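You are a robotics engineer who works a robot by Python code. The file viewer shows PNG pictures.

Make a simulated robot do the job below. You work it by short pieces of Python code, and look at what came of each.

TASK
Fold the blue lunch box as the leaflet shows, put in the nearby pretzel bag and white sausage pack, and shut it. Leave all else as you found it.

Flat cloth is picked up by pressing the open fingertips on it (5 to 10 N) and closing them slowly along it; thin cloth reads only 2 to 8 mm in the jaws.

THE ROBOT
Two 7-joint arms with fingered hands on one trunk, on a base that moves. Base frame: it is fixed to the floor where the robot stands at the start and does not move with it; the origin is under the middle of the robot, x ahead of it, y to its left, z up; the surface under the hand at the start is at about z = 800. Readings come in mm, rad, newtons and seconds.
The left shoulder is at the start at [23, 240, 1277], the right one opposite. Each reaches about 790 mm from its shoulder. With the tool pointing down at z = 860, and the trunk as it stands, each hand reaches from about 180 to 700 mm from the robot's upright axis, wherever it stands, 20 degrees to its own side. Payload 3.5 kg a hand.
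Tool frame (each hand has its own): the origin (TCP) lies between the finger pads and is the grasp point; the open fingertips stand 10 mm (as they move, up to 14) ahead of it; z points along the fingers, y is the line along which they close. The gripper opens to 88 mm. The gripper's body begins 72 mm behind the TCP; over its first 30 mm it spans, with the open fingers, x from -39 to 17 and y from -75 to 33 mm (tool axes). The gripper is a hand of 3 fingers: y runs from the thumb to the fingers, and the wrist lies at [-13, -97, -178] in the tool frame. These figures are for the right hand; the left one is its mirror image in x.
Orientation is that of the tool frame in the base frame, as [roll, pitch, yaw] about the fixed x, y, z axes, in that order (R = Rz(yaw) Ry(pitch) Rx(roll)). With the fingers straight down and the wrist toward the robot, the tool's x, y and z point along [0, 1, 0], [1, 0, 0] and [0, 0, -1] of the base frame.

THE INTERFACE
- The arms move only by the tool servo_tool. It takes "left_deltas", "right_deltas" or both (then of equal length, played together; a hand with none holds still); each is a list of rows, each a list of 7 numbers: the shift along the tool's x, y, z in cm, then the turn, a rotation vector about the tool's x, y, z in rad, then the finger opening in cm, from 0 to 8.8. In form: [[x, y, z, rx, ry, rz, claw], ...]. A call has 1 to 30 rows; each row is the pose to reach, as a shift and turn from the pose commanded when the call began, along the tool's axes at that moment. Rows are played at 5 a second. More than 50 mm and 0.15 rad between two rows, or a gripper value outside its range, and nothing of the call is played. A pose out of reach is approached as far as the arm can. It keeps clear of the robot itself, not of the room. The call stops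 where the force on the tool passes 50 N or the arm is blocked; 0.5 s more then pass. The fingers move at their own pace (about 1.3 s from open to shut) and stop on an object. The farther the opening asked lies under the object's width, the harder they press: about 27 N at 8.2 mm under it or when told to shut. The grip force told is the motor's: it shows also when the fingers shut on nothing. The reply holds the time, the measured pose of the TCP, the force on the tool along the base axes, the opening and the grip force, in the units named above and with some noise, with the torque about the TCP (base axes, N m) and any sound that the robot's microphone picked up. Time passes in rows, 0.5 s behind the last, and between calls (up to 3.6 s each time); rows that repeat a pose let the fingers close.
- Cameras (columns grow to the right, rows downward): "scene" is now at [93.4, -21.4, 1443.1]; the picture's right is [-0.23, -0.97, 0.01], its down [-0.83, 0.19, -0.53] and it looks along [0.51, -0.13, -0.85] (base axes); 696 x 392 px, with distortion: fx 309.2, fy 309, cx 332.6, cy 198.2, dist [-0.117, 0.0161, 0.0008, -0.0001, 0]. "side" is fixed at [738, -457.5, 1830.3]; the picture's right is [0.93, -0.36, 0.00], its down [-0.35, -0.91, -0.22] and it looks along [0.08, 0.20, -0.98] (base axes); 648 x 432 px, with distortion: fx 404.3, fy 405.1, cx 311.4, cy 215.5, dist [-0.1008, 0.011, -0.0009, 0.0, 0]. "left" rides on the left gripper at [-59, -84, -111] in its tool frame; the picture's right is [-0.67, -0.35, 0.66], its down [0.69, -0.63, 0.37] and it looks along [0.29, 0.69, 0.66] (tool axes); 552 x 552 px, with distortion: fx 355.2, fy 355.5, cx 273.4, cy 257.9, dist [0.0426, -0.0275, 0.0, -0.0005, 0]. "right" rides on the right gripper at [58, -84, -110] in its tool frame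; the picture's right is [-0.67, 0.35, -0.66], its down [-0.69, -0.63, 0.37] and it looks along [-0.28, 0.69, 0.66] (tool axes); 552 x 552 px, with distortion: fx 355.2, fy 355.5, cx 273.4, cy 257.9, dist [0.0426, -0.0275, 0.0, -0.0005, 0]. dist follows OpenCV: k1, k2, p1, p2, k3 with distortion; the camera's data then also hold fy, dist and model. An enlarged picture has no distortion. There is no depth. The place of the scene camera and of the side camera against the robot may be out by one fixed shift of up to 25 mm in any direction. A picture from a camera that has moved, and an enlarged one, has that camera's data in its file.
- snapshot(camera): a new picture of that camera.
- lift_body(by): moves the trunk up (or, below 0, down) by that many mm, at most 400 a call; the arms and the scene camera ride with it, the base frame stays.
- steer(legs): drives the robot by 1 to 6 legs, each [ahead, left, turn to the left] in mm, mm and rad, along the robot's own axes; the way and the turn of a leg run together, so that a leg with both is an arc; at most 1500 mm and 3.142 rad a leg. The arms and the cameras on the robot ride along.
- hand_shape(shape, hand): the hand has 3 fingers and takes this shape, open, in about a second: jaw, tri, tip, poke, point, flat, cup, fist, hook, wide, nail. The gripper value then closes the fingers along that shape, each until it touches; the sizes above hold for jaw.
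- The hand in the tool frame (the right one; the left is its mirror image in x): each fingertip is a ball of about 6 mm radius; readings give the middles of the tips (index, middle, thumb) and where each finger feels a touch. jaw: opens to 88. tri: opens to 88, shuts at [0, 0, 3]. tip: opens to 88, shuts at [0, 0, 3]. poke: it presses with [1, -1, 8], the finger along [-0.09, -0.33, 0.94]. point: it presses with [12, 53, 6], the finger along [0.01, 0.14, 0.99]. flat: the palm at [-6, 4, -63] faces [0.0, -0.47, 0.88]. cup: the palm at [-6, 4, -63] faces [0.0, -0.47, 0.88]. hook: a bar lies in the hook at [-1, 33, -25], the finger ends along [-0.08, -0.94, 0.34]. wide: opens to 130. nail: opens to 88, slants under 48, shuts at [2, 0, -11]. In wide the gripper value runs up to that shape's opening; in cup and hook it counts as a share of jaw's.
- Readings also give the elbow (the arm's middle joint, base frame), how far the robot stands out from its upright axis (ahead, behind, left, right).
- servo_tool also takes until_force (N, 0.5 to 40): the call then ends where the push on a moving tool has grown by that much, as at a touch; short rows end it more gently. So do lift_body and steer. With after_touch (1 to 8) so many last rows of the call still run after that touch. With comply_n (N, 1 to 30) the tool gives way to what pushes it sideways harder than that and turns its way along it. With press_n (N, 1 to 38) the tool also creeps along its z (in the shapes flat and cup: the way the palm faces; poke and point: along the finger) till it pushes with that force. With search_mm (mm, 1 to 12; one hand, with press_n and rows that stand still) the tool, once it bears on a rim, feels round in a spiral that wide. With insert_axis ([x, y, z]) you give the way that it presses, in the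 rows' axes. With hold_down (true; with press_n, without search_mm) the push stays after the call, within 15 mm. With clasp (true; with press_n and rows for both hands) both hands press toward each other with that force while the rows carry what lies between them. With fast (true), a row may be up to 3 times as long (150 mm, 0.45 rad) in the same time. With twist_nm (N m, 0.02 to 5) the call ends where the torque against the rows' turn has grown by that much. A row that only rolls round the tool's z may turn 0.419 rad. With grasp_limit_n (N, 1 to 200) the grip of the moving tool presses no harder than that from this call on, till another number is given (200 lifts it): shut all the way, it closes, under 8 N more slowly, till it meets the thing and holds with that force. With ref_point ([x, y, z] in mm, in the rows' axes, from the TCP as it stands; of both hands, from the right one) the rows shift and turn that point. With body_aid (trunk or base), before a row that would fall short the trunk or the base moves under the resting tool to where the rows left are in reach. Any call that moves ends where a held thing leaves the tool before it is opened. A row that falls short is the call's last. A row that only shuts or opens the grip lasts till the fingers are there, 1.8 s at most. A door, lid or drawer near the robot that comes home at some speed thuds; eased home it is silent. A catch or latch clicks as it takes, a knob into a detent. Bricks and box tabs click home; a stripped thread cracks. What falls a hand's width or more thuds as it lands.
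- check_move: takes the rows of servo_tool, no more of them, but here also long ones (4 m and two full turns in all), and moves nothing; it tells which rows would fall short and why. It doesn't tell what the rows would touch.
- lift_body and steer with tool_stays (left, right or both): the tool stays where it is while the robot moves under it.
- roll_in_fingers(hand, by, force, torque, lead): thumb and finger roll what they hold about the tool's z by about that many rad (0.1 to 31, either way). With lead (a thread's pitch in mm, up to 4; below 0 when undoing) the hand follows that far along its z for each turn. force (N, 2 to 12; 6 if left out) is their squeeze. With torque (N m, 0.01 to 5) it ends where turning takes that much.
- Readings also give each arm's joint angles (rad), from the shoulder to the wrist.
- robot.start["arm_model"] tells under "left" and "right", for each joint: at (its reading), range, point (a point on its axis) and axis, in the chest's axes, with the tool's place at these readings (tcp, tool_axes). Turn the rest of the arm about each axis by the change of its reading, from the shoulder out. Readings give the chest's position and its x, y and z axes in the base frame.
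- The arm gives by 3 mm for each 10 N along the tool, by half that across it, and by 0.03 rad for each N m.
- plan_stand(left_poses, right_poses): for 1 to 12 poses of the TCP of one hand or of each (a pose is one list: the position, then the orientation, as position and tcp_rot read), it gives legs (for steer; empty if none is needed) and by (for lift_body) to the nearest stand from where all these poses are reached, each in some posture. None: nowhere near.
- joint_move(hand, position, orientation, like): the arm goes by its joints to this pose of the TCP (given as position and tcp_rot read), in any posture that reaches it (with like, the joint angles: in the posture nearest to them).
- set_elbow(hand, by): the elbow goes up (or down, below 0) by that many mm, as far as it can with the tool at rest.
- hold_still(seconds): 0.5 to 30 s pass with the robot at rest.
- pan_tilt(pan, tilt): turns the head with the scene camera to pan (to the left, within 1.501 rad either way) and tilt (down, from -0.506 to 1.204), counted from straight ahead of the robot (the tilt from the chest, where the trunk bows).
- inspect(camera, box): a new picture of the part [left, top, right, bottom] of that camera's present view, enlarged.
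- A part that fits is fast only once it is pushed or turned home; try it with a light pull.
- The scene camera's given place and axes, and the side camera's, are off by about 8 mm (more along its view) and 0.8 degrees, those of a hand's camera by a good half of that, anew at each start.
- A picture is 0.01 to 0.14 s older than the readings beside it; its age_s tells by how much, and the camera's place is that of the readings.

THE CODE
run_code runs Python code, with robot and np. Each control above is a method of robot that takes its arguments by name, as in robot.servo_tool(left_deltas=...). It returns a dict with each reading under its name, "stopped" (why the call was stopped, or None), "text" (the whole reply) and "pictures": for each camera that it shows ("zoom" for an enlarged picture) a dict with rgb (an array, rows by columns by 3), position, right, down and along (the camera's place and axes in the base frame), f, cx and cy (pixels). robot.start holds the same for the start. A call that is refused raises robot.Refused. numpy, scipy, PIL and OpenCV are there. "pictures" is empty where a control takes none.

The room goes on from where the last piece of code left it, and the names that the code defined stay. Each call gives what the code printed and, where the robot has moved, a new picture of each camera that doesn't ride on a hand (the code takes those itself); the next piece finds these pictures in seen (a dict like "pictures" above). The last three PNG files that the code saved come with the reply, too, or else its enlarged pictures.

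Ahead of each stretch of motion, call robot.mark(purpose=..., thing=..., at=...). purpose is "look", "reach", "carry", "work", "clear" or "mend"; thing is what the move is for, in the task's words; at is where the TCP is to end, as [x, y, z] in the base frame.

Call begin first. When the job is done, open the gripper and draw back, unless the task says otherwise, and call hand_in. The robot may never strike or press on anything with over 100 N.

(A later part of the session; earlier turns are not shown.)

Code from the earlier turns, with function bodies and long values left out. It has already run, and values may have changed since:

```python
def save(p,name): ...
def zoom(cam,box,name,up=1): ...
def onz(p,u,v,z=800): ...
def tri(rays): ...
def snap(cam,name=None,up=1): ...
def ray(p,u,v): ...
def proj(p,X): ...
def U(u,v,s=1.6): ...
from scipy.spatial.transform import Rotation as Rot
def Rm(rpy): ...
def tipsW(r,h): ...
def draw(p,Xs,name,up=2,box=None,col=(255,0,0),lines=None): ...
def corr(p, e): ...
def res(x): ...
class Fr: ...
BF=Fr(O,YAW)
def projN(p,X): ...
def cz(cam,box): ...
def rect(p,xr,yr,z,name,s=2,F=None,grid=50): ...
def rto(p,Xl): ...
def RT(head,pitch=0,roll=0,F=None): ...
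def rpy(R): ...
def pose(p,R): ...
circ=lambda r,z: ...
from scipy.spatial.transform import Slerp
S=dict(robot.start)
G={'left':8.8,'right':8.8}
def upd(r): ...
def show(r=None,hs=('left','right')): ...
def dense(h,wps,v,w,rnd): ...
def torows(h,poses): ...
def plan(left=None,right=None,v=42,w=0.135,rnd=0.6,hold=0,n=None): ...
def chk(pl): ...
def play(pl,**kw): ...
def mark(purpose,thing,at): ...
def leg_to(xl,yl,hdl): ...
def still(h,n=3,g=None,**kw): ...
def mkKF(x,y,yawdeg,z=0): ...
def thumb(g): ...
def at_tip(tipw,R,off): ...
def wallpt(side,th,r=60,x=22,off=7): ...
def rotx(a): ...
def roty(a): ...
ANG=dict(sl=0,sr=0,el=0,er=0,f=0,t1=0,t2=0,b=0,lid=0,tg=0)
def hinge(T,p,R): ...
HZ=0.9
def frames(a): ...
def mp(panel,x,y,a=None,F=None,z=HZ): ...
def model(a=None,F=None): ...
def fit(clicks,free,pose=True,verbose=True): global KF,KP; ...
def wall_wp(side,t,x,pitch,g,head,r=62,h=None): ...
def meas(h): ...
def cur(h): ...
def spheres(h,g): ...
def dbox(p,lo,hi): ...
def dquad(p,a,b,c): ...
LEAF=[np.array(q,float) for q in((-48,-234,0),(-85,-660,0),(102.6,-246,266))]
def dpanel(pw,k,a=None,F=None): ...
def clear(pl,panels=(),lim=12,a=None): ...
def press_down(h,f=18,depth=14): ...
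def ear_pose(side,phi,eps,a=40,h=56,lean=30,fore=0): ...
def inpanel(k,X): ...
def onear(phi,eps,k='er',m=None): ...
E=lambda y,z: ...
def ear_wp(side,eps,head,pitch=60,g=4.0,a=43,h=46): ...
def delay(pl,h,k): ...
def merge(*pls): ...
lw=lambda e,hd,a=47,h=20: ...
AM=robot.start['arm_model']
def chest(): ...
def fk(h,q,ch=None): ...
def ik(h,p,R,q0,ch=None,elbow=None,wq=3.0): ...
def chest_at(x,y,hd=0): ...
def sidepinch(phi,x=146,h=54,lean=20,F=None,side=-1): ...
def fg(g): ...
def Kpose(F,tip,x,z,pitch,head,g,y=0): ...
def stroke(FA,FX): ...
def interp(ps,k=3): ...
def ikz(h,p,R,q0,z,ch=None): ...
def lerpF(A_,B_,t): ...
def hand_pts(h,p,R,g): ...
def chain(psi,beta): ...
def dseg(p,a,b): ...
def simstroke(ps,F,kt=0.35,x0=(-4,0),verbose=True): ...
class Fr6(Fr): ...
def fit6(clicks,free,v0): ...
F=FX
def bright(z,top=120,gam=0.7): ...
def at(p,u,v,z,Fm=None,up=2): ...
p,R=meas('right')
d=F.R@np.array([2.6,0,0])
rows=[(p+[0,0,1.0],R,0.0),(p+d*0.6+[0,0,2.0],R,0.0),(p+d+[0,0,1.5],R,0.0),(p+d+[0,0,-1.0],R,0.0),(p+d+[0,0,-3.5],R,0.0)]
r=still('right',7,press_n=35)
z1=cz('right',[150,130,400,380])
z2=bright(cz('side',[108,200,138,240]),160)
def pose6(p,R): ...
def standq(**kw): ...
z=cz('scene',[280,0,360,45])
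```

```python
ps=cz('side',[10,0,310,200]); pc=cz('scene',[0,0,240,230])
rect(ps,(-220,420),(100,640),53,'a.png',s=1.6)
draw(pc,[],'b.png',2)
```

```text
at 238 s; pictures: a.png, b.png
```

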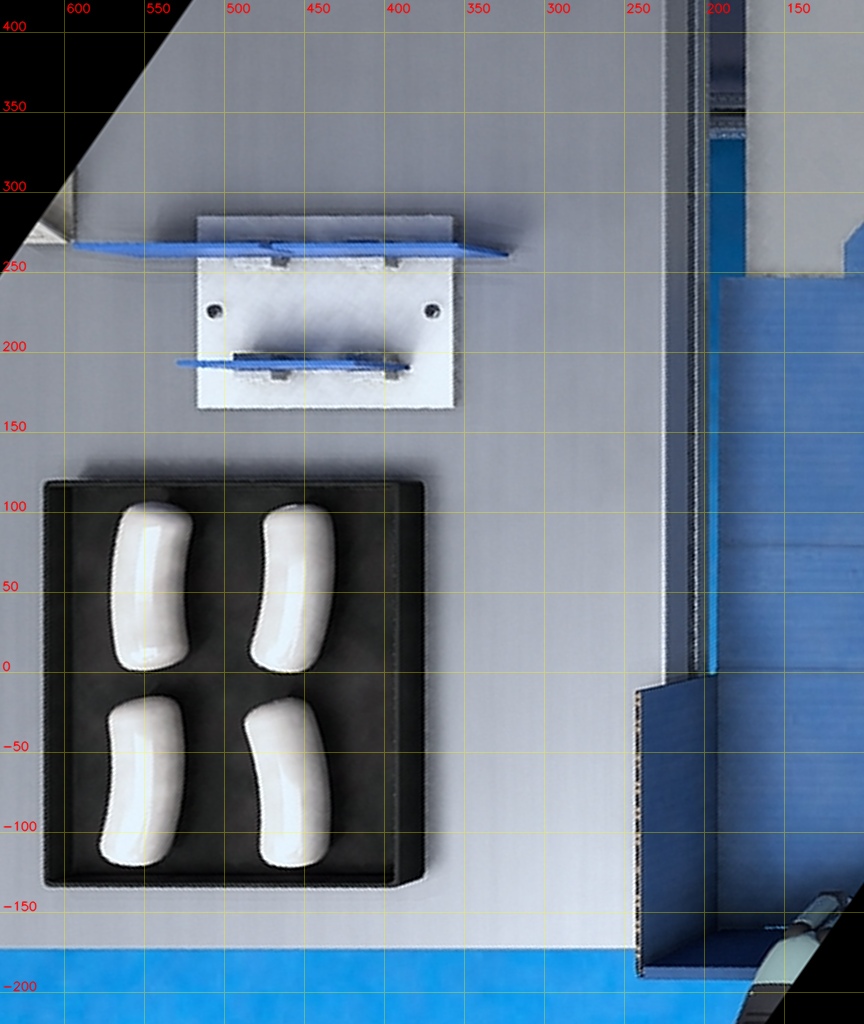

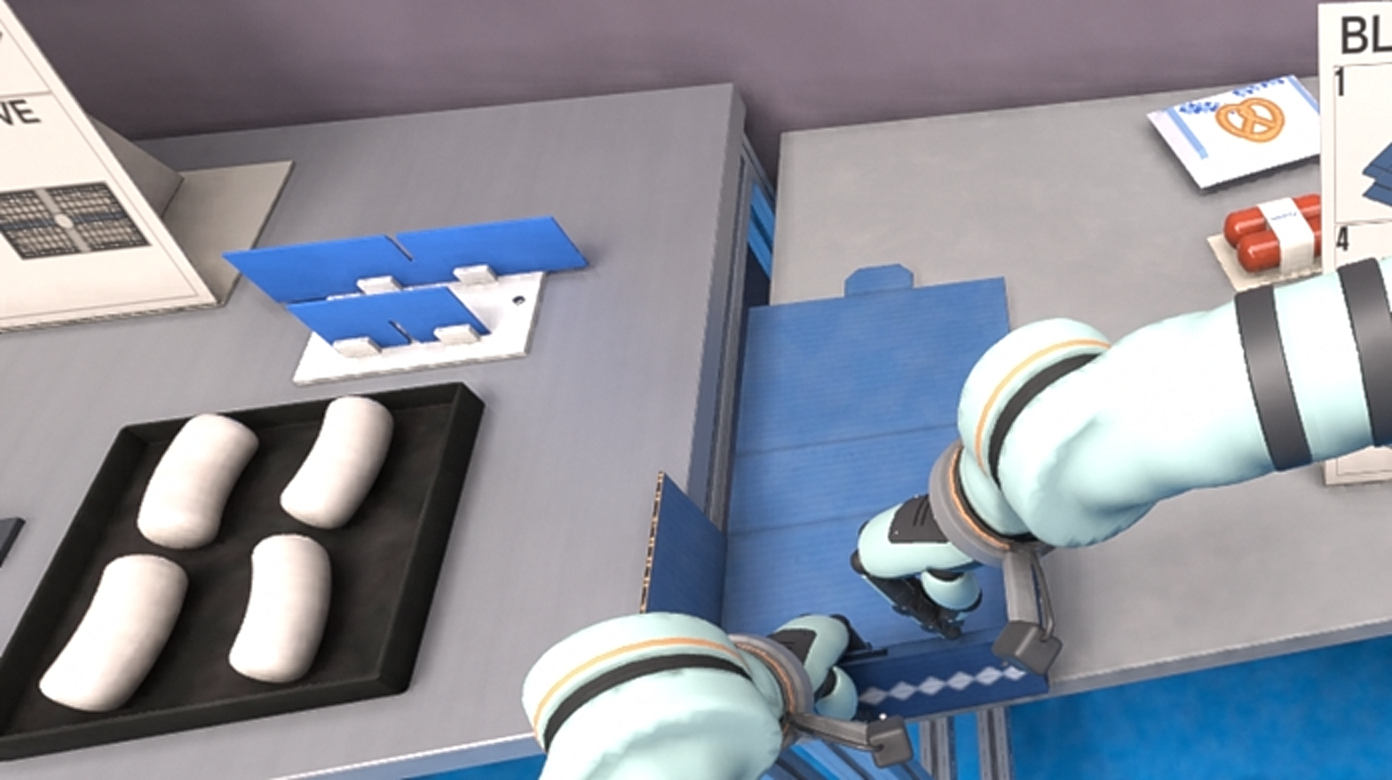

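```python
class FR:
    def __init__(s,o,R): s.o=np.array(o,float); s.R=np.array(R,float)
    def w(s,q): return s.o+np.array(q,float)@s.R.T
    def l(s,p): return (np.array(p,float)-s.o)@s.R
def Ry(a): return Rot.from_euler('y',a,degrees=True).as_matrix()
def Rx(a): return Rot.from_euler('x',a,degrees=True).as_matrix()
def Rz(a): return Rot.from_euler('z',a,degrees=True).as_matrix()
def tilt(F0,al,e):
    R=F0.R@Ry(-al); c=F0.w((e,0,0)); return FR(c-R@np.array([e,0,0.]),R)
def Rshake(ph,gam=15,beta=0,F0=None):
    no=np.array([np.sin(np.radians(ph)),0,-np.cos(np.radians(ph))]); g=np.radians(gam)
    z=np.array([0,-1.,0])*np.cos(g)+no*np.sin(g); y=no*np.cos(g)+np.array([0,1.,0])*np.sin(g)
    return (F0 or BF).R@Rx(beta)@np.array([np.cross(y,z),y,z]).T
def lidpt(Fb,a,s,y,off):
    k='b' if s<81 else 'lid'; return mp(k,177+s,y,a,Fb,z=HZ-off)
OBS={'table':((-173,-800,-40),(525,203,0)),'next':((-173,222,10),(525,1200,53)),'tray':((-135,372,52),(122,605,94)),'cards':((163,318,52),(288,595,128)),
     'smoked':((195,-332,0),(285,-198,36)),'leafbase':((-48,-660,0),(142,-236,6))}
def clr(h,ps,Fs=None,As=None,panels=(),other=None,lim=15,q0=None,ch=None,skip=()):
    best={}; q=np.array(q0 if q0 is not None else S[h+'_joint angles'])
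    for i,(p,R,g) in enumerate(ps):
        for n,c,r in spheres(h,g):
            w_=p+R@c; b=BF.l(w_); D={k:dbox(b,*v) for k,v in OBS.items() if k not in skip}; D['leaf']=dquad(b,*LEAF); D['wall']=527-b[0]
            for k in panels: D[k]=dpanel(w_,k,As[i] if isinstance(As,list) else As,Fs[i] if isinstance(Fs,list) else Fs)
            if other is not None:
                p2,R2,g2=other[i] if isinstance(other,list) else other; oh='left' if h=='right' else 'right'
                D['other']=min(np.linalg.norm(p2+R2@c2-w_)-r2 for n2,c2,r2 in spheres(oh,g2))
            for k,d in D.items():
                if d-r<lim and d-r<best.get((n,k),(1e9,))[0]: best[(n,k)]=(round(d-r,1),i)
    print(h,len(ps),'near:',{f'{n}-{k}':(float(v[0]),v[1]) for (n,k),v in best.items()})
def qpath(h,ps,q0=None,ch=None,elbow=None,pr=True):
    q=np.array(q0 if q0 is not None else S[h+'_joint angles']); out=[]
    for i,(p,R,g) in enumerate(ps):
        q,e=ik(h,p,R,q,ch,elbow); out.append(q)
        if pr: pts=fk(h,q,ch)[2]; print(i,q.round(2),'err',round(e,1),'elbow',BF.l(pts[3]).round(0),'wrist',BF.l(pts[5]).round(0))
    return out
ALLP=('sl','sr','f','t2','b','lid','tg','base')
ANG.update(sl=87,sr=87,el=90,er=90,f=90,t1=88,t2=92,b=0,lid=0,tg=0)
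FY=mkKF(-233,45,0); E=60; AL=22
FT=tilt(FY,AL,E); chN=chest_at(-508,-38)
A=lambda **k:{**ANG,**k}
def lift_pose(Fb,a,s,depth,gap,ph,gam,beta,g=4.5):
    R=Rshake(ph,gam,beta); return (at_tip(lidpt(Fb,a,s,112-depth,6.85+gap),R,fg(g)),R,g)
seq=[(FT,A(),120,-25,16,60,15,20),(FT,A(),120,25,16,60,15,20),(FT,A(),120,25,8,60,15,20),(FY,A(b=45),125,25,2,65,15,15),(FY,A(b=70),150,25,0,80,15,10),(FY,A(b=90,lid=10),170,25,0,92,15,10),(FY,A(b=92,lid=43),175,25,2,100,15,10)]
ps=[lift_pose(*s) for s in seq]
for p,R,g in ps: print(BF.l(p).round(0))
Ra=RT(25,2.5,F=FY); Pa=FY.w((78,-5,10.2))
anch=lambda Fb:(Fb.w((78,-5,10.2)),Fb.R@FY.R.T@Ra,8.8)
clr('left',ps,[s[0] for s in seq],[s[1] for s in seq],ALLP,other=[anch(s[0]) for s in seq],lim=14)
clr('right',[anch(s[0]) for s in seq],[s[0] for s in seq],[s[1] for s in seq],ALLP[:-1],lim=20)
print(FY.l(Pa+Ra@thumb(8.8)),FY.l(Pa+Ra@fg(8.8)))
qs=qpath('left',ps,ch=chN,elbow=200); qs=qpath('right',[anch(FY),anch(FT)],ch=chN)
```

```text
[ 31. 173.  80.]
[ 31. 123.  80.]
[ 28. 123.  87.]
[ 13. 124.  93.]
[-26. 126. 143.]
[-93. 127. 169.]
[-147.  128.  149.]
left 7 near: {'thumb-b': (6.9, 1), 'thumb-lid': (6.7, 1), 'pip-next': (9.6, 0), 'idx-lid': (-2.0, 4), 'pip-lid': (-3.2, 2), 'mid-lid': (-4.1, 6)}
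right 7 near: {'thenar-f': (18.7, 0), 'thenar-t2': (13.1, 6), 'cuff-f': (18.6, 6), 'cuff-t2': (15.8, 0), 'idx-table': (3.4, 6), 'mid-table': (2.4, 6), 'wrist-lid': (12.3, 6), 'wrist-tg': (13.5, 6)}
[ 32.807 -26.074   6.021] [123.371  16.157   9.883]
0 [ 0.37  0.83 -0.38  1.75  1.18 -0.82  1.68] err 0.0 elbow [-359.  407.  181.] wrist [-97. 290. 185.]
1 [ 0.48  0.85 -0.58  1.79  0.96 -0.77  1.97] err 0.0 elbow [-333.  404.  193.] wrist [-97. 240. 185.]
2 [ 0.49  0.87 -0.59  1.82  0.96 -0.78  2.01] err 0.0 elbow [-332.  409.  199.] wrist [-100.  240.  193.]
3 [ 0.41  0.91 -0.59  1.85  0.91 -0.57  1.94] err 0.0 elbow [-352.  420.  199.] wrist [-119.  254.  177.]
4 [ 0.23  0.96 -0.48  2.01  0.74 -0.29  1.84] err 0.0 elbow [-399.  436.  198.] wrist [-166.  269.  180.]
5 [-0.03  0.95 -0.35  2.2   0.53 -0.12  1.73] err 0.0 elbow [-466.  441.  193.] wrist [-232.  275.  177.]
6 [-0.21  0.92 -0.37  2.21  0.4   0.16  1.51] err 0.0 elbow [-517.  435.  192.] wrist [-282.  279.  138.]
0 [ 0.97  0.31 -1.4   1.9   0.73 -1.71  1.86] err 0.0 elbow [-219. -302.  193.] wrist [-244.  -16.  184.]
1 [ 0.9   0.26 -1.58  1.92  0.31 -1.9   2.02] err 0.0 elbow [-237. -293.  172.] wrist [-308.  -16.  144.]
at 238 s; pictures: none, as the robot has not moved
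```

```python
pL,RL=meas('left'); pR,RR=meas('right')
dL=BF.R@np.array([-233+182.0,45-111.0,0.5])
plR=plan(right=[(pR+[0,0,4],RR,0.0,6),(pR+BF.R@np.array([-10,-25,35]),RR,0.5),(BF.w((-225,-115,150)),RT(40,4),4.5)],v=24)
n=len(plR['right'])
RL2=Rz(0.9)@RL
plL=plan(left=[(pL+dL,RL2,0.0)],n=n-3)
pl={'left':[(pL,RL,0.0)]*3+plL['left'],'right':plR['right']}
print(n,chk(pl)); clr('left',pl['left'],other=pl['right'],lim=20)
mark('carry','blue lunch box: draw the tray out over the table edge',pL+dL)
r=play(pl,grasp_limit_n=200); show(r)
KF=FY; KP=[-233,45,0]
p1=cz('scene',[100,50,380,330]); p2=cz('side',[50,110,290,290])
draw(p1,[],'a.png',2,lines=model()); draw(p2,[],'b.png',2,lines=model())
```

```text
11 every row is in reach
left fingertips at the last pose, as now bent (base frame): [[302.0, -98.0, 816.0], [297.0, -84.0, 817.0], [282.0, -99.0, 819.0]]
right fingertips at the last pose, as now bent (base frame): [[327.0, -257.0, 945.0], [340.0, -260.0, 945.0], [335.0, -256.0, 947.0]]
left 11 near: {'idx-table': (9.0, 0), 'mid-table': (8.1, 0), 'thumb-table': (15.9, 2)}
 | left_touch: [[-4.7, 10.5, 2.7], [8.1, 8.1, 1.9], [-0.8, 0.3, 0.2]]
 | left joints allow a turn about the tool's z of: [4.014, -0.698]
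 | right joints allow a turn about the tool's z of: [0.873, -0.698]
left tcp [-232.5   49.3   20.9] y [ 1.    0.01 -0.04] z [-0.04  0.   -1.  ] F [-0.4  0.5  0. ] w 10.9 g 26.7 elbow [-536.  215.   83.]
   tips [[-219.6, 46.6, 17.5], [-221.2, 58.9, 19.8], [-235.5, 48.1, 20.5]] q [0.15, 0.22, -0.48, 2.19, 0.53, -1.97, 1.21]
right tcp [-224.8 -114.6  146.6] y [0.77 0.64 0.07] z [ 0.06  0.03 -1.  ] F [ 0.4 -0.4 -0.4] w 44.4 g 0.1 elbow [-299. -478.  369.]
   tips [[-205.8, -92.7, 145.5], [-196.0, -104.2, 146.2], [-246.3, -133.6, 143.0]] q [1.39, 0.93, -1.42, 2.32, 1.04, -1.29, 1.57]
t 241.3 robot [-618.6  -77.8] 0.0 chest [-613.  -78.  381.]
at 241 s; pictures: scene, side, a.png, b.png
```

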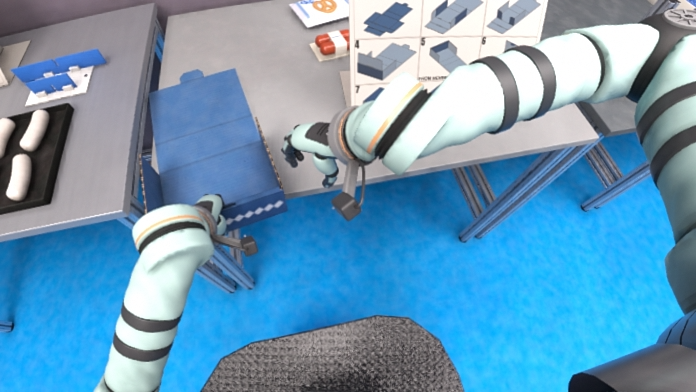

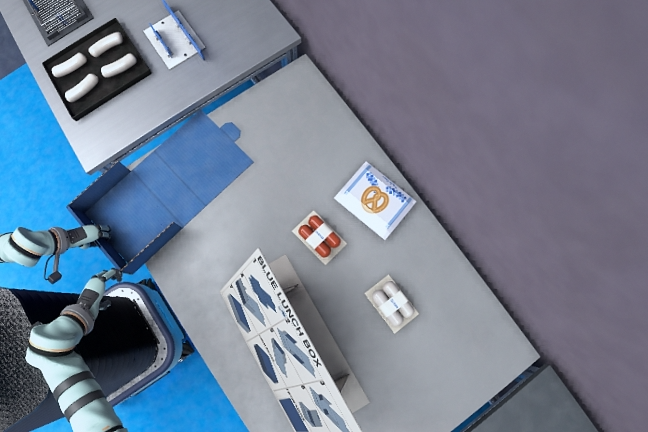

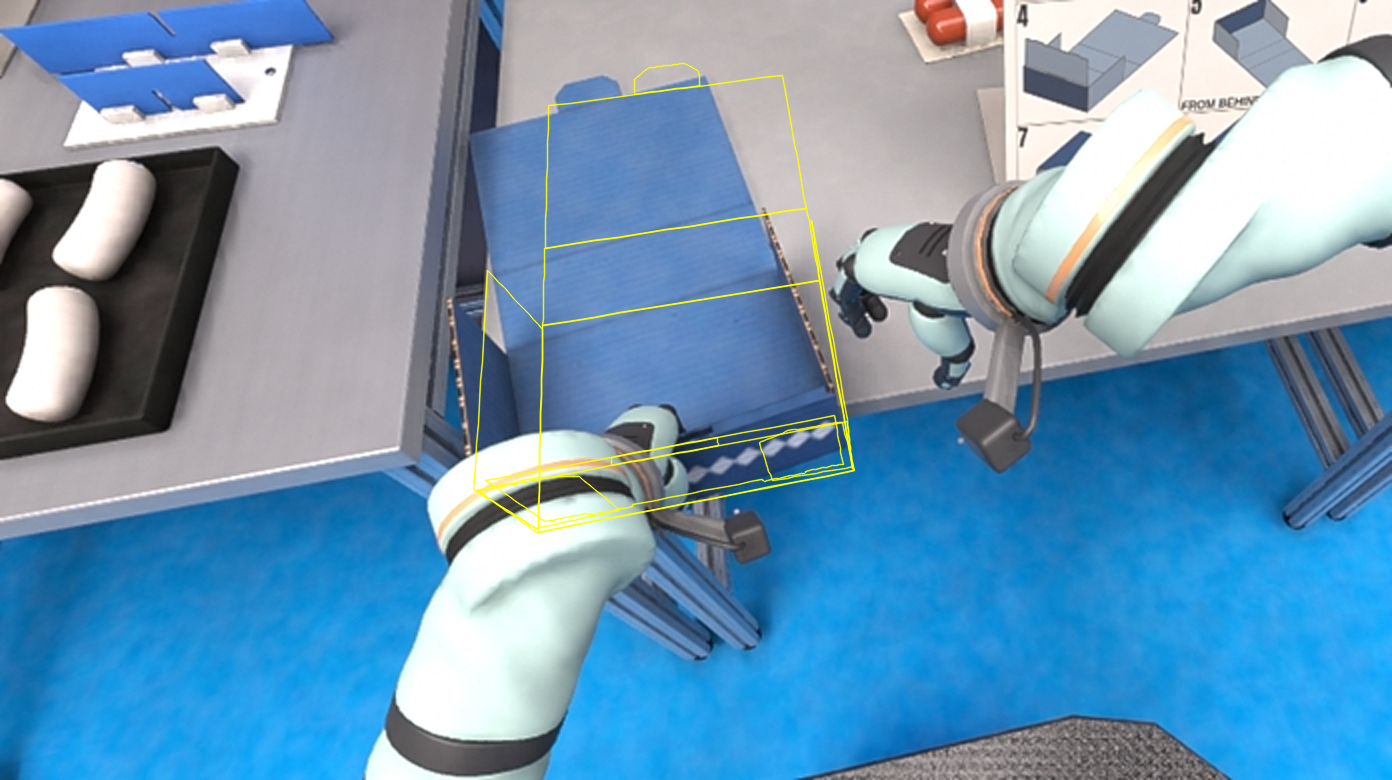

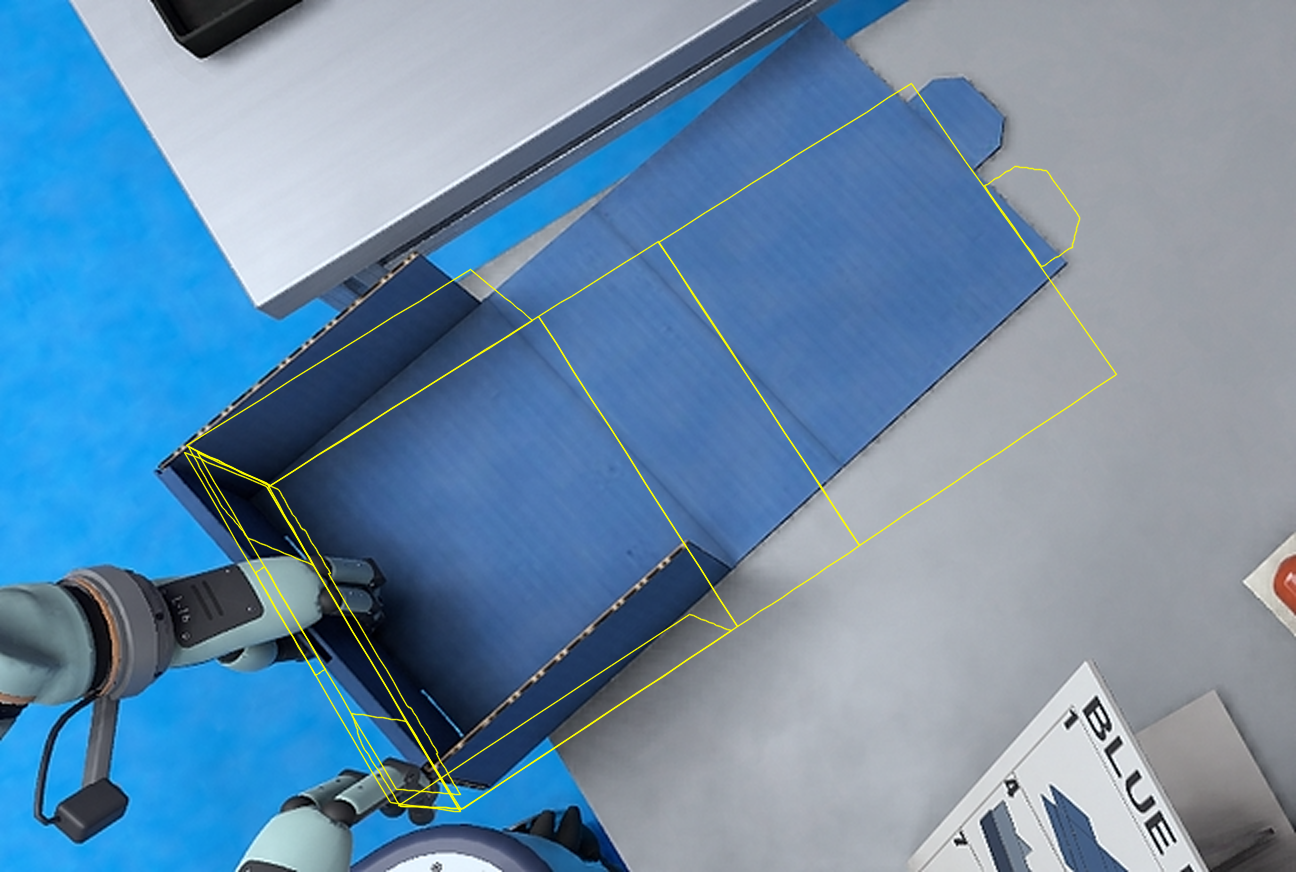

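```python
print(r['left_wrist_torque'])
p,R=meas('left'); c=tipsW(S,'left'); c=(c[2]+(c[0]+c[1])/2)/2
rows=[(c+Rz(-a)@(p-c),Rz(-a)@R,0.0) for a in (2,6,10,13,14)]
mark('carry','blue lunch box: swing it square to the table edge',rows[-1][0])
r=play({'left':rows}); show(r,('left',)); print(r['left_wrist_torque'])
p2=cz('side',[50,110,290,290]); draw(p2,[],'b.png',2,lines=model())
```

```text
[0.03, -0.01, 0.08]
 | left_touch: [[-5.7, 10.2, 2.6], [7.6, 8.7, 2.1], [-1.1, -0.1, -0.3]]
 | left joints allow a turn about the tool's z of: [3.665, -0.873]
left tcp [-235.9   49.3   19.5] y [ 0.97 -0.23 -0.04] z [-0.04  0.01 -1.  ] F [ 0.2  0.5 -0.5] w 10.4 g 27.3 elbow [-528.  251.   92.]
   tips [[-225.3, 40.1, 15.8], [-223.4, 54.7, 17.5], [-239.1, 48.8, 19.1]] q [0.17, 0.35, -0.48, 2.21, 0.68, -1.83, 1.01]
t 242.8 robot [-618.6  -77.8] 0.0 chest [-613.  -78.  381.]
[0.03, -0.04, 0.05]
at 243 s; pictures: scene, side, b.png
```

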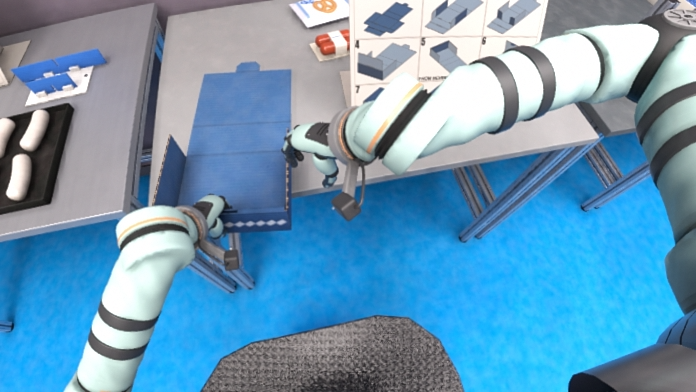

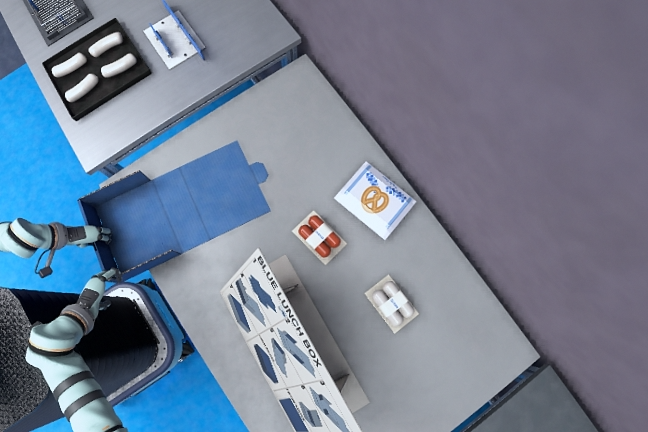

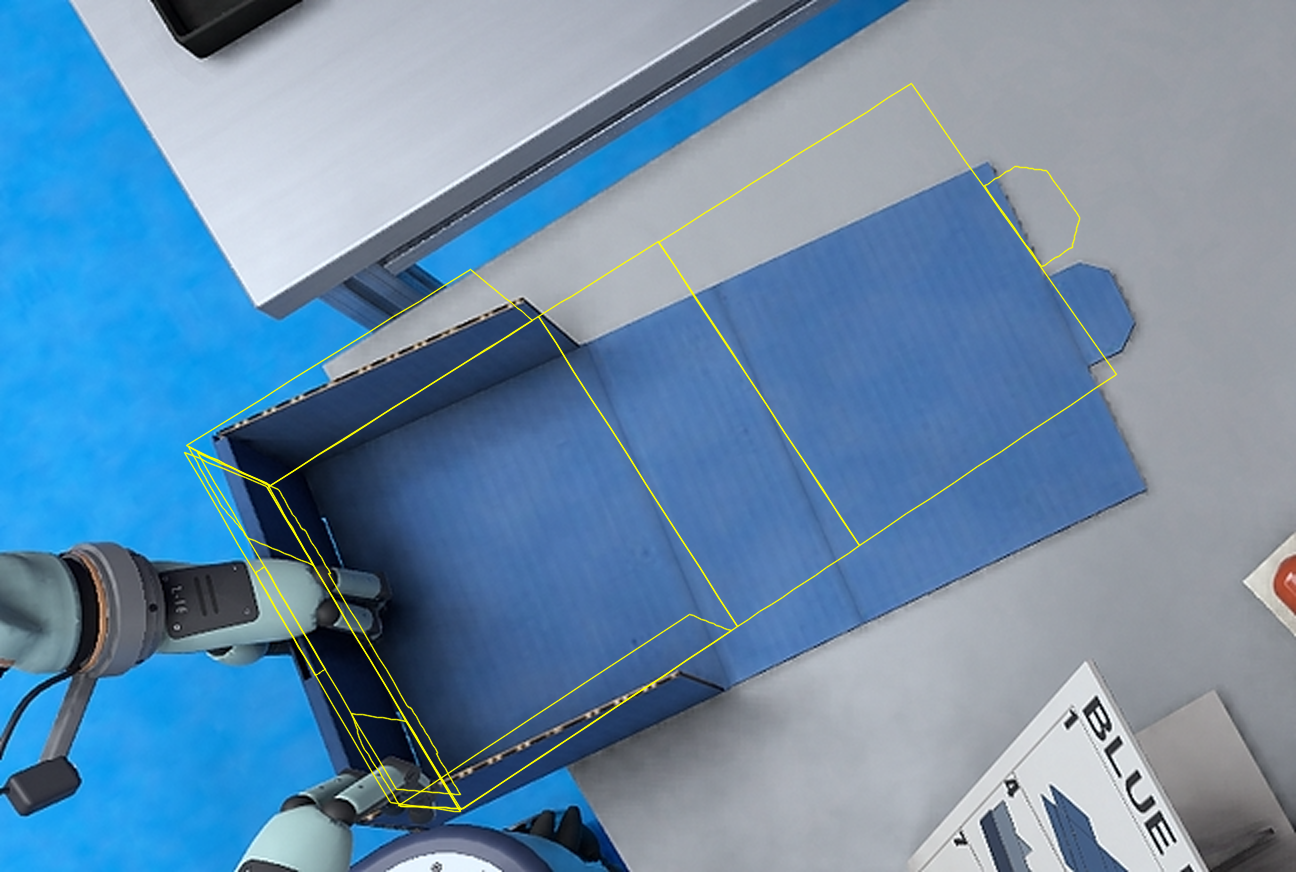

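```python
KP=[-236,45,-8.5]; KF=mkKF(*KP)
p1=cz('scene',[120,40,380,260])
fit([(p2,2,[('lid',434,111.5,991,162),('lid',434,-111.5,1147,491),('base',177,-112,730,687),('base',177,112,590,344),('sl',173,189.5,523,298),('sr',173,-189.5,682,673),('f',-80.3,112.7,214,440)])],['sl','sr'])
draw(p1,[],'a.png',2,lines=model()); draw(p2,[],'b.png',2,lines=model())
```

```text
pose [-233.5   42.9   -8.9] {'sl': 87.5, 'sr': 89.4, 'el': 90.0, 'er': 90.0, 'f': 90.0, 't1': 88.0, 't2': 92.0, 'b': 0.0, 'lid': 0.0, 'tg': 0.0} 
res [-0.1  0.6  0.9 -0.6  1.5  0.3 -1.9 -0.1 -0.3  0.1 -1.3  0.4  0.7 -0.7]
at 243 s; pictures: a.png, b.png
```

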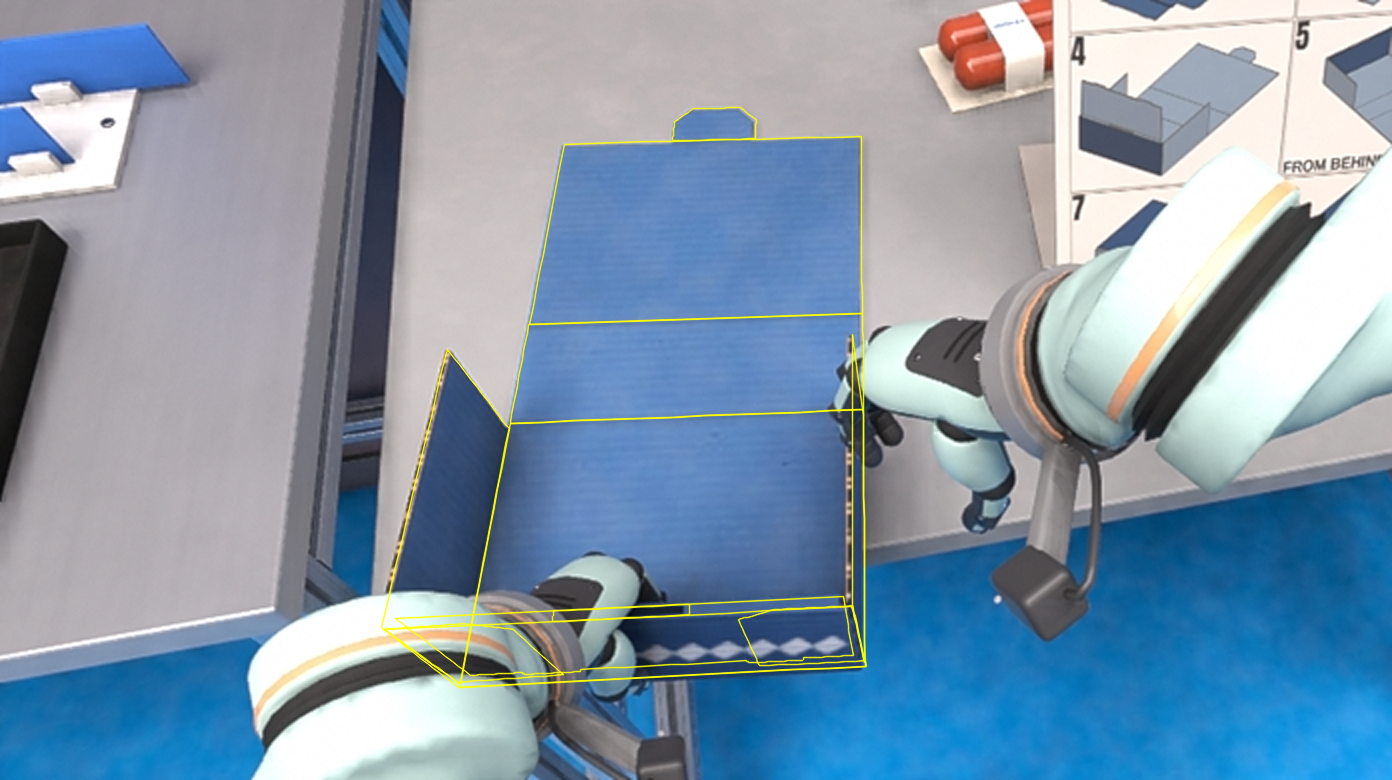

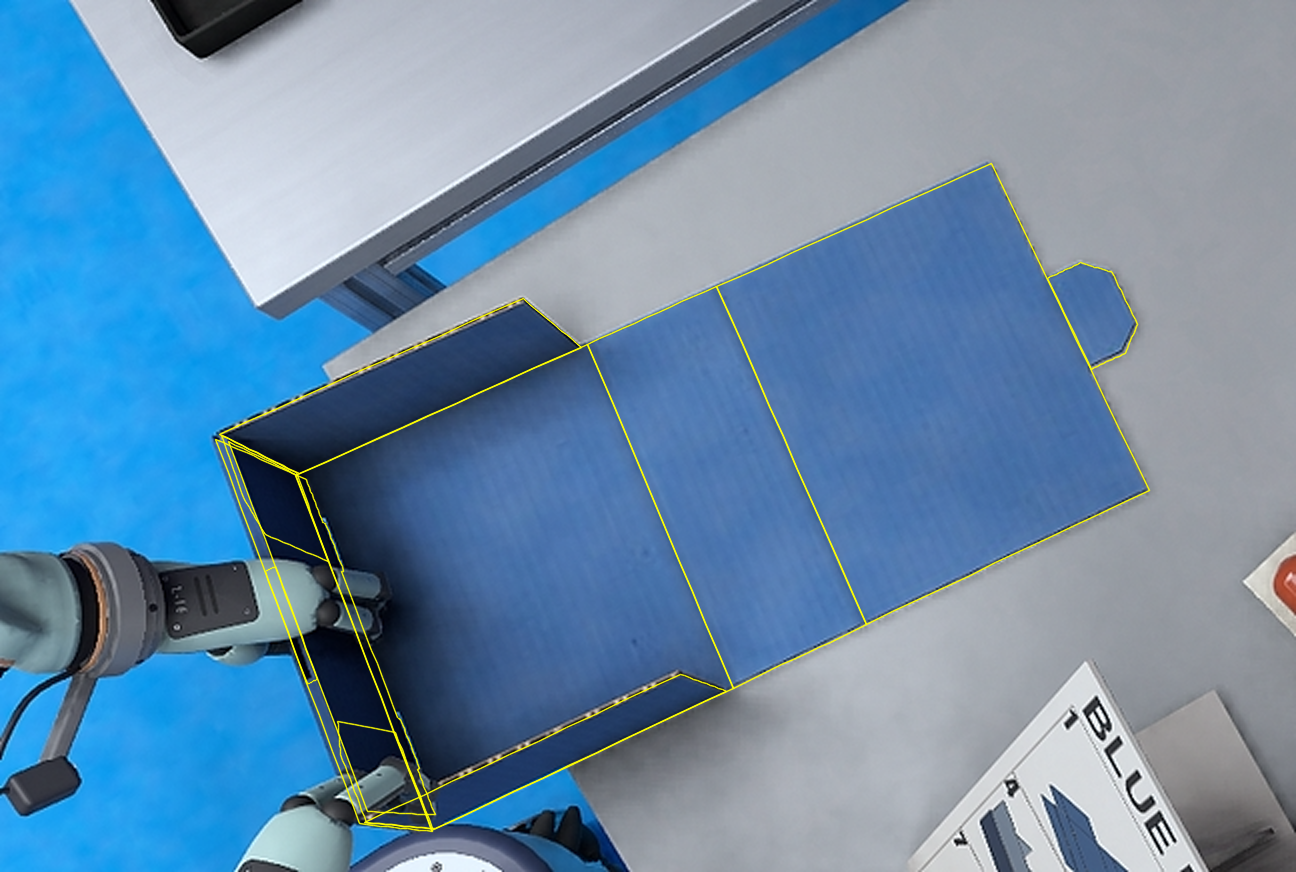

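```python
FY=KF
def tiltB(F0,al,xe=-173):
    Rt=BF.R@Ry(-al)@BF.R.T; c=BF.w((xe,0,0)); return FR(c+Rt@(F0.o-c),Rt@F0.R)
FT=tiltB(FY,AL)
def lift_pose(Fb,a,s,depth,gap,ph,gam,beta,g=5.5):
    R=Rshake(ph,gam,beta,FY); return (at_tip(lidpt(Fb,a,s,112-depth,6.85+gap),R,fg(g)),R,g)
ent=lift_pose(FT,A(),120,-25,16,60,18,20); print(BF.l(ent[0]))
p,R=meas('left')
pre=BF.w((BF.l(ent[0])[0]-110-10,BF.l(ent[0])[1]-40+45,160))
W=[(p+[0,0,1],R,2.4,3),(p+[0,0,45],R,3.0),(p+BF.R@np.array([5,5,105]),RT(-20,8),3.6),(BF.w((-160,115,160)),Slerp([0,1],Rot.from_matrix([RT(-20,8),ent[1]]))(0.6).as_matrix(),5),(pre,ent[1],5.5)]
pl=plan(left=W,v=34); print(len(pl['left']),chk(pl)); clr('left',pl['left'],FY,ANG,ALLP,other=(*meas('right'),4.5),lim=10)
qs=qpath('left',pl['left'][::3]+pl['left'][-1:])
```

```text
[ 40.958 123.561  87.476]
16 every row is in reach
left fingertips at the last pose, as now bent (base frame): [[435.0, 22.0, 959.0], [426.0, 25.0, 949.0], [419.0, 17.0, 962.0]]
left 16 near: {'idx-f': (-0.4, 0), 'idx-t2': (-6.1, 0), 'idx-base': (9.0, 0), 'mid-f': (0.7, 0), 'mid-t2': (-5.0, 0), 'mid-base': (8.0, 0), 'thumb-f': (4.0, 0), 'thumb-t2': (9.7, 0), 'pip-t2': (6.9, 0), 'mcp-f': (3.1, 0), 'mcp-t2': (-1.9, 0), 'palm-f': (1.2, 0), 'palm-t2': (3.4, 0)}
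0 [ 0.17  0.35 -0.49  2.2   0.68 -1.83  1.01] err 0.0 elbow [-525.  250.   92.] wrist [-320.   81.  202.]
1 [ 0.23  0.32 -0.4   2.36  0.85 -2.06  1.06] err 0.0 elbow [-505.  243.   94.] wrist [-328.   91.  262.]
2 [ 0.26  0.35 -0.17  2.39  1.07 -1.99  1.09] err 0.0 elbow [-493.  255.  100.] wrist [-314.  143.  294.]
3 [ 0.3   0.35  0.05  2.25  1.27 -1.94  1.27] err 0.0 elbow [-481.  260.  106.] wrist [-277.  199.  299.]
4 [ 0.37  0.31  0.18  2.05  1.35 -1.85  1.42] err 0.0 elbow [-460.  250.  109.] wrist [-234.  238.  286.]
5 [ 0.45  0.25  0.26  1.85  1.33 -1.74  1.52] err 0.0 elbow [-437.  233.  114.] wrist [-194.  257.  266.]
6 [ 0.45  0.25  0.26  1.85  1.33 -1.74  1.52] err 0.0 elbow [-437.  233.  114.] wrist [-194.  257.  266.]
at 243 s; pictures: scene, side
```

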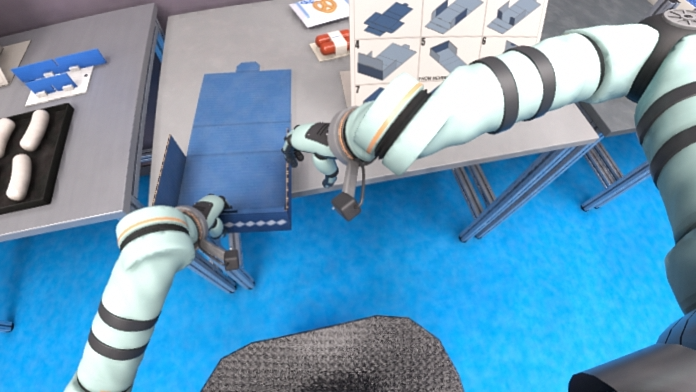

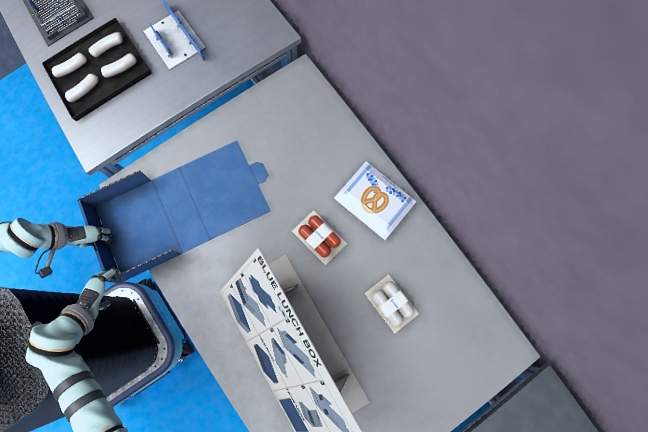

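```python
p,R=meas('left'); dx=FY.R@np.array([2.5,0,0])
mark('clear','blue lunch box: let go of the front wall',pre)
G['left']=2.9
W=[(p+dx+[0,0,45],R,3.0),(p+dx+BF.R@np.array([2,3,105]),RT(-20,8),3.6),(BF.w((-160,115,160)),Slerp([0,1],Rot.from_matrix([RT(-20,8),ent[1]]))(0.6).as_matrix(),5),(pre,ent[1],5.5)]
pl=plan(left=W,v=34); pl['left']=[(p,R,2.9)]+pl['left']
r=play(pl); show(r,('left',))
p2=cz('side',[70,170,160,290]); draw(p2,[],'b.png',2,lines=model())
leg=leg_to(-508,-38,0); print(leg)
mark('reach','blue lunch box: back wall and lid',pre+BF.R@np.array([110,40,0]))
r=upd(robot.steer(legs=[leg])); show(r)
p1=cz('scene',[80,60,400,392]); draw(p1,[],'a.png',2,lines=model())
p3=cz('side',[50,110,290,290]); draw(p3,[],'c.png',2,lines=model())
```

```text
| left joints allow a turn about the tool's z of: [2.443, -1.047]
left tcp [-75.2 131.  158.7] y [ 0.88  0.31 -0.35] z [ 0.13 -0.87 -0.47] F [-0.6 -0.4 -0.1] w 52.7 g 0.0 elbow [-433.  232.  115.]
   tips [[-43.1, 137.0, 150.2], [-50.2, 142.7, 138.2], [-104.5, 118.7, 169.9]] q [0.46, 0.25, 0.28, 1.83, 1.34, -1.77, 1.52]
t 247.3 robot [-618.6  -77.8] 0.0 chest [-614.  -78.  380.]
[110.58910489460084, 39.75725216041985, -0.00010156033776143047]
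left tcp [ 29.  172.8 159.8] y [ 0.88  0.32 -0.35] z [ 0.13 -0.87 -0.47] F [-0.5  0.  -0.5] w 52.9 g 0.0 elbow [-330.  271.  117.]
   tips [[61.1, 178.8, 151.5], [54.0, 184.6, 139.4], [-0.4, 160.4, 170.9]] q [0.46, 0.25, 0.28, 1.84, 1.34, -1.77, 1.52]
right tcp [-120.9  -73.9  147.3] y [0.77 0.64 0.07] z [ 0.06  0.03 -1.  ] F [ 0.1 -0.2 -0.4] w 44.4 g 0.1 elbow [-193. -435.  369.]
   tips [[-101.9, -52.0, 146.2], [-92.1, -63.5, 146.9], [-142.4, -93.0, 143.7]] q [1.39, 0.93, -1.42, 2.32, 1.04, -1.29, 1.57]
t 249.1 robot [-514.2  -39.2] 0.2 chest [-507.  -37.  380.]
at 249 s; pictures: scene, side, b.png, a.png, c.png
```

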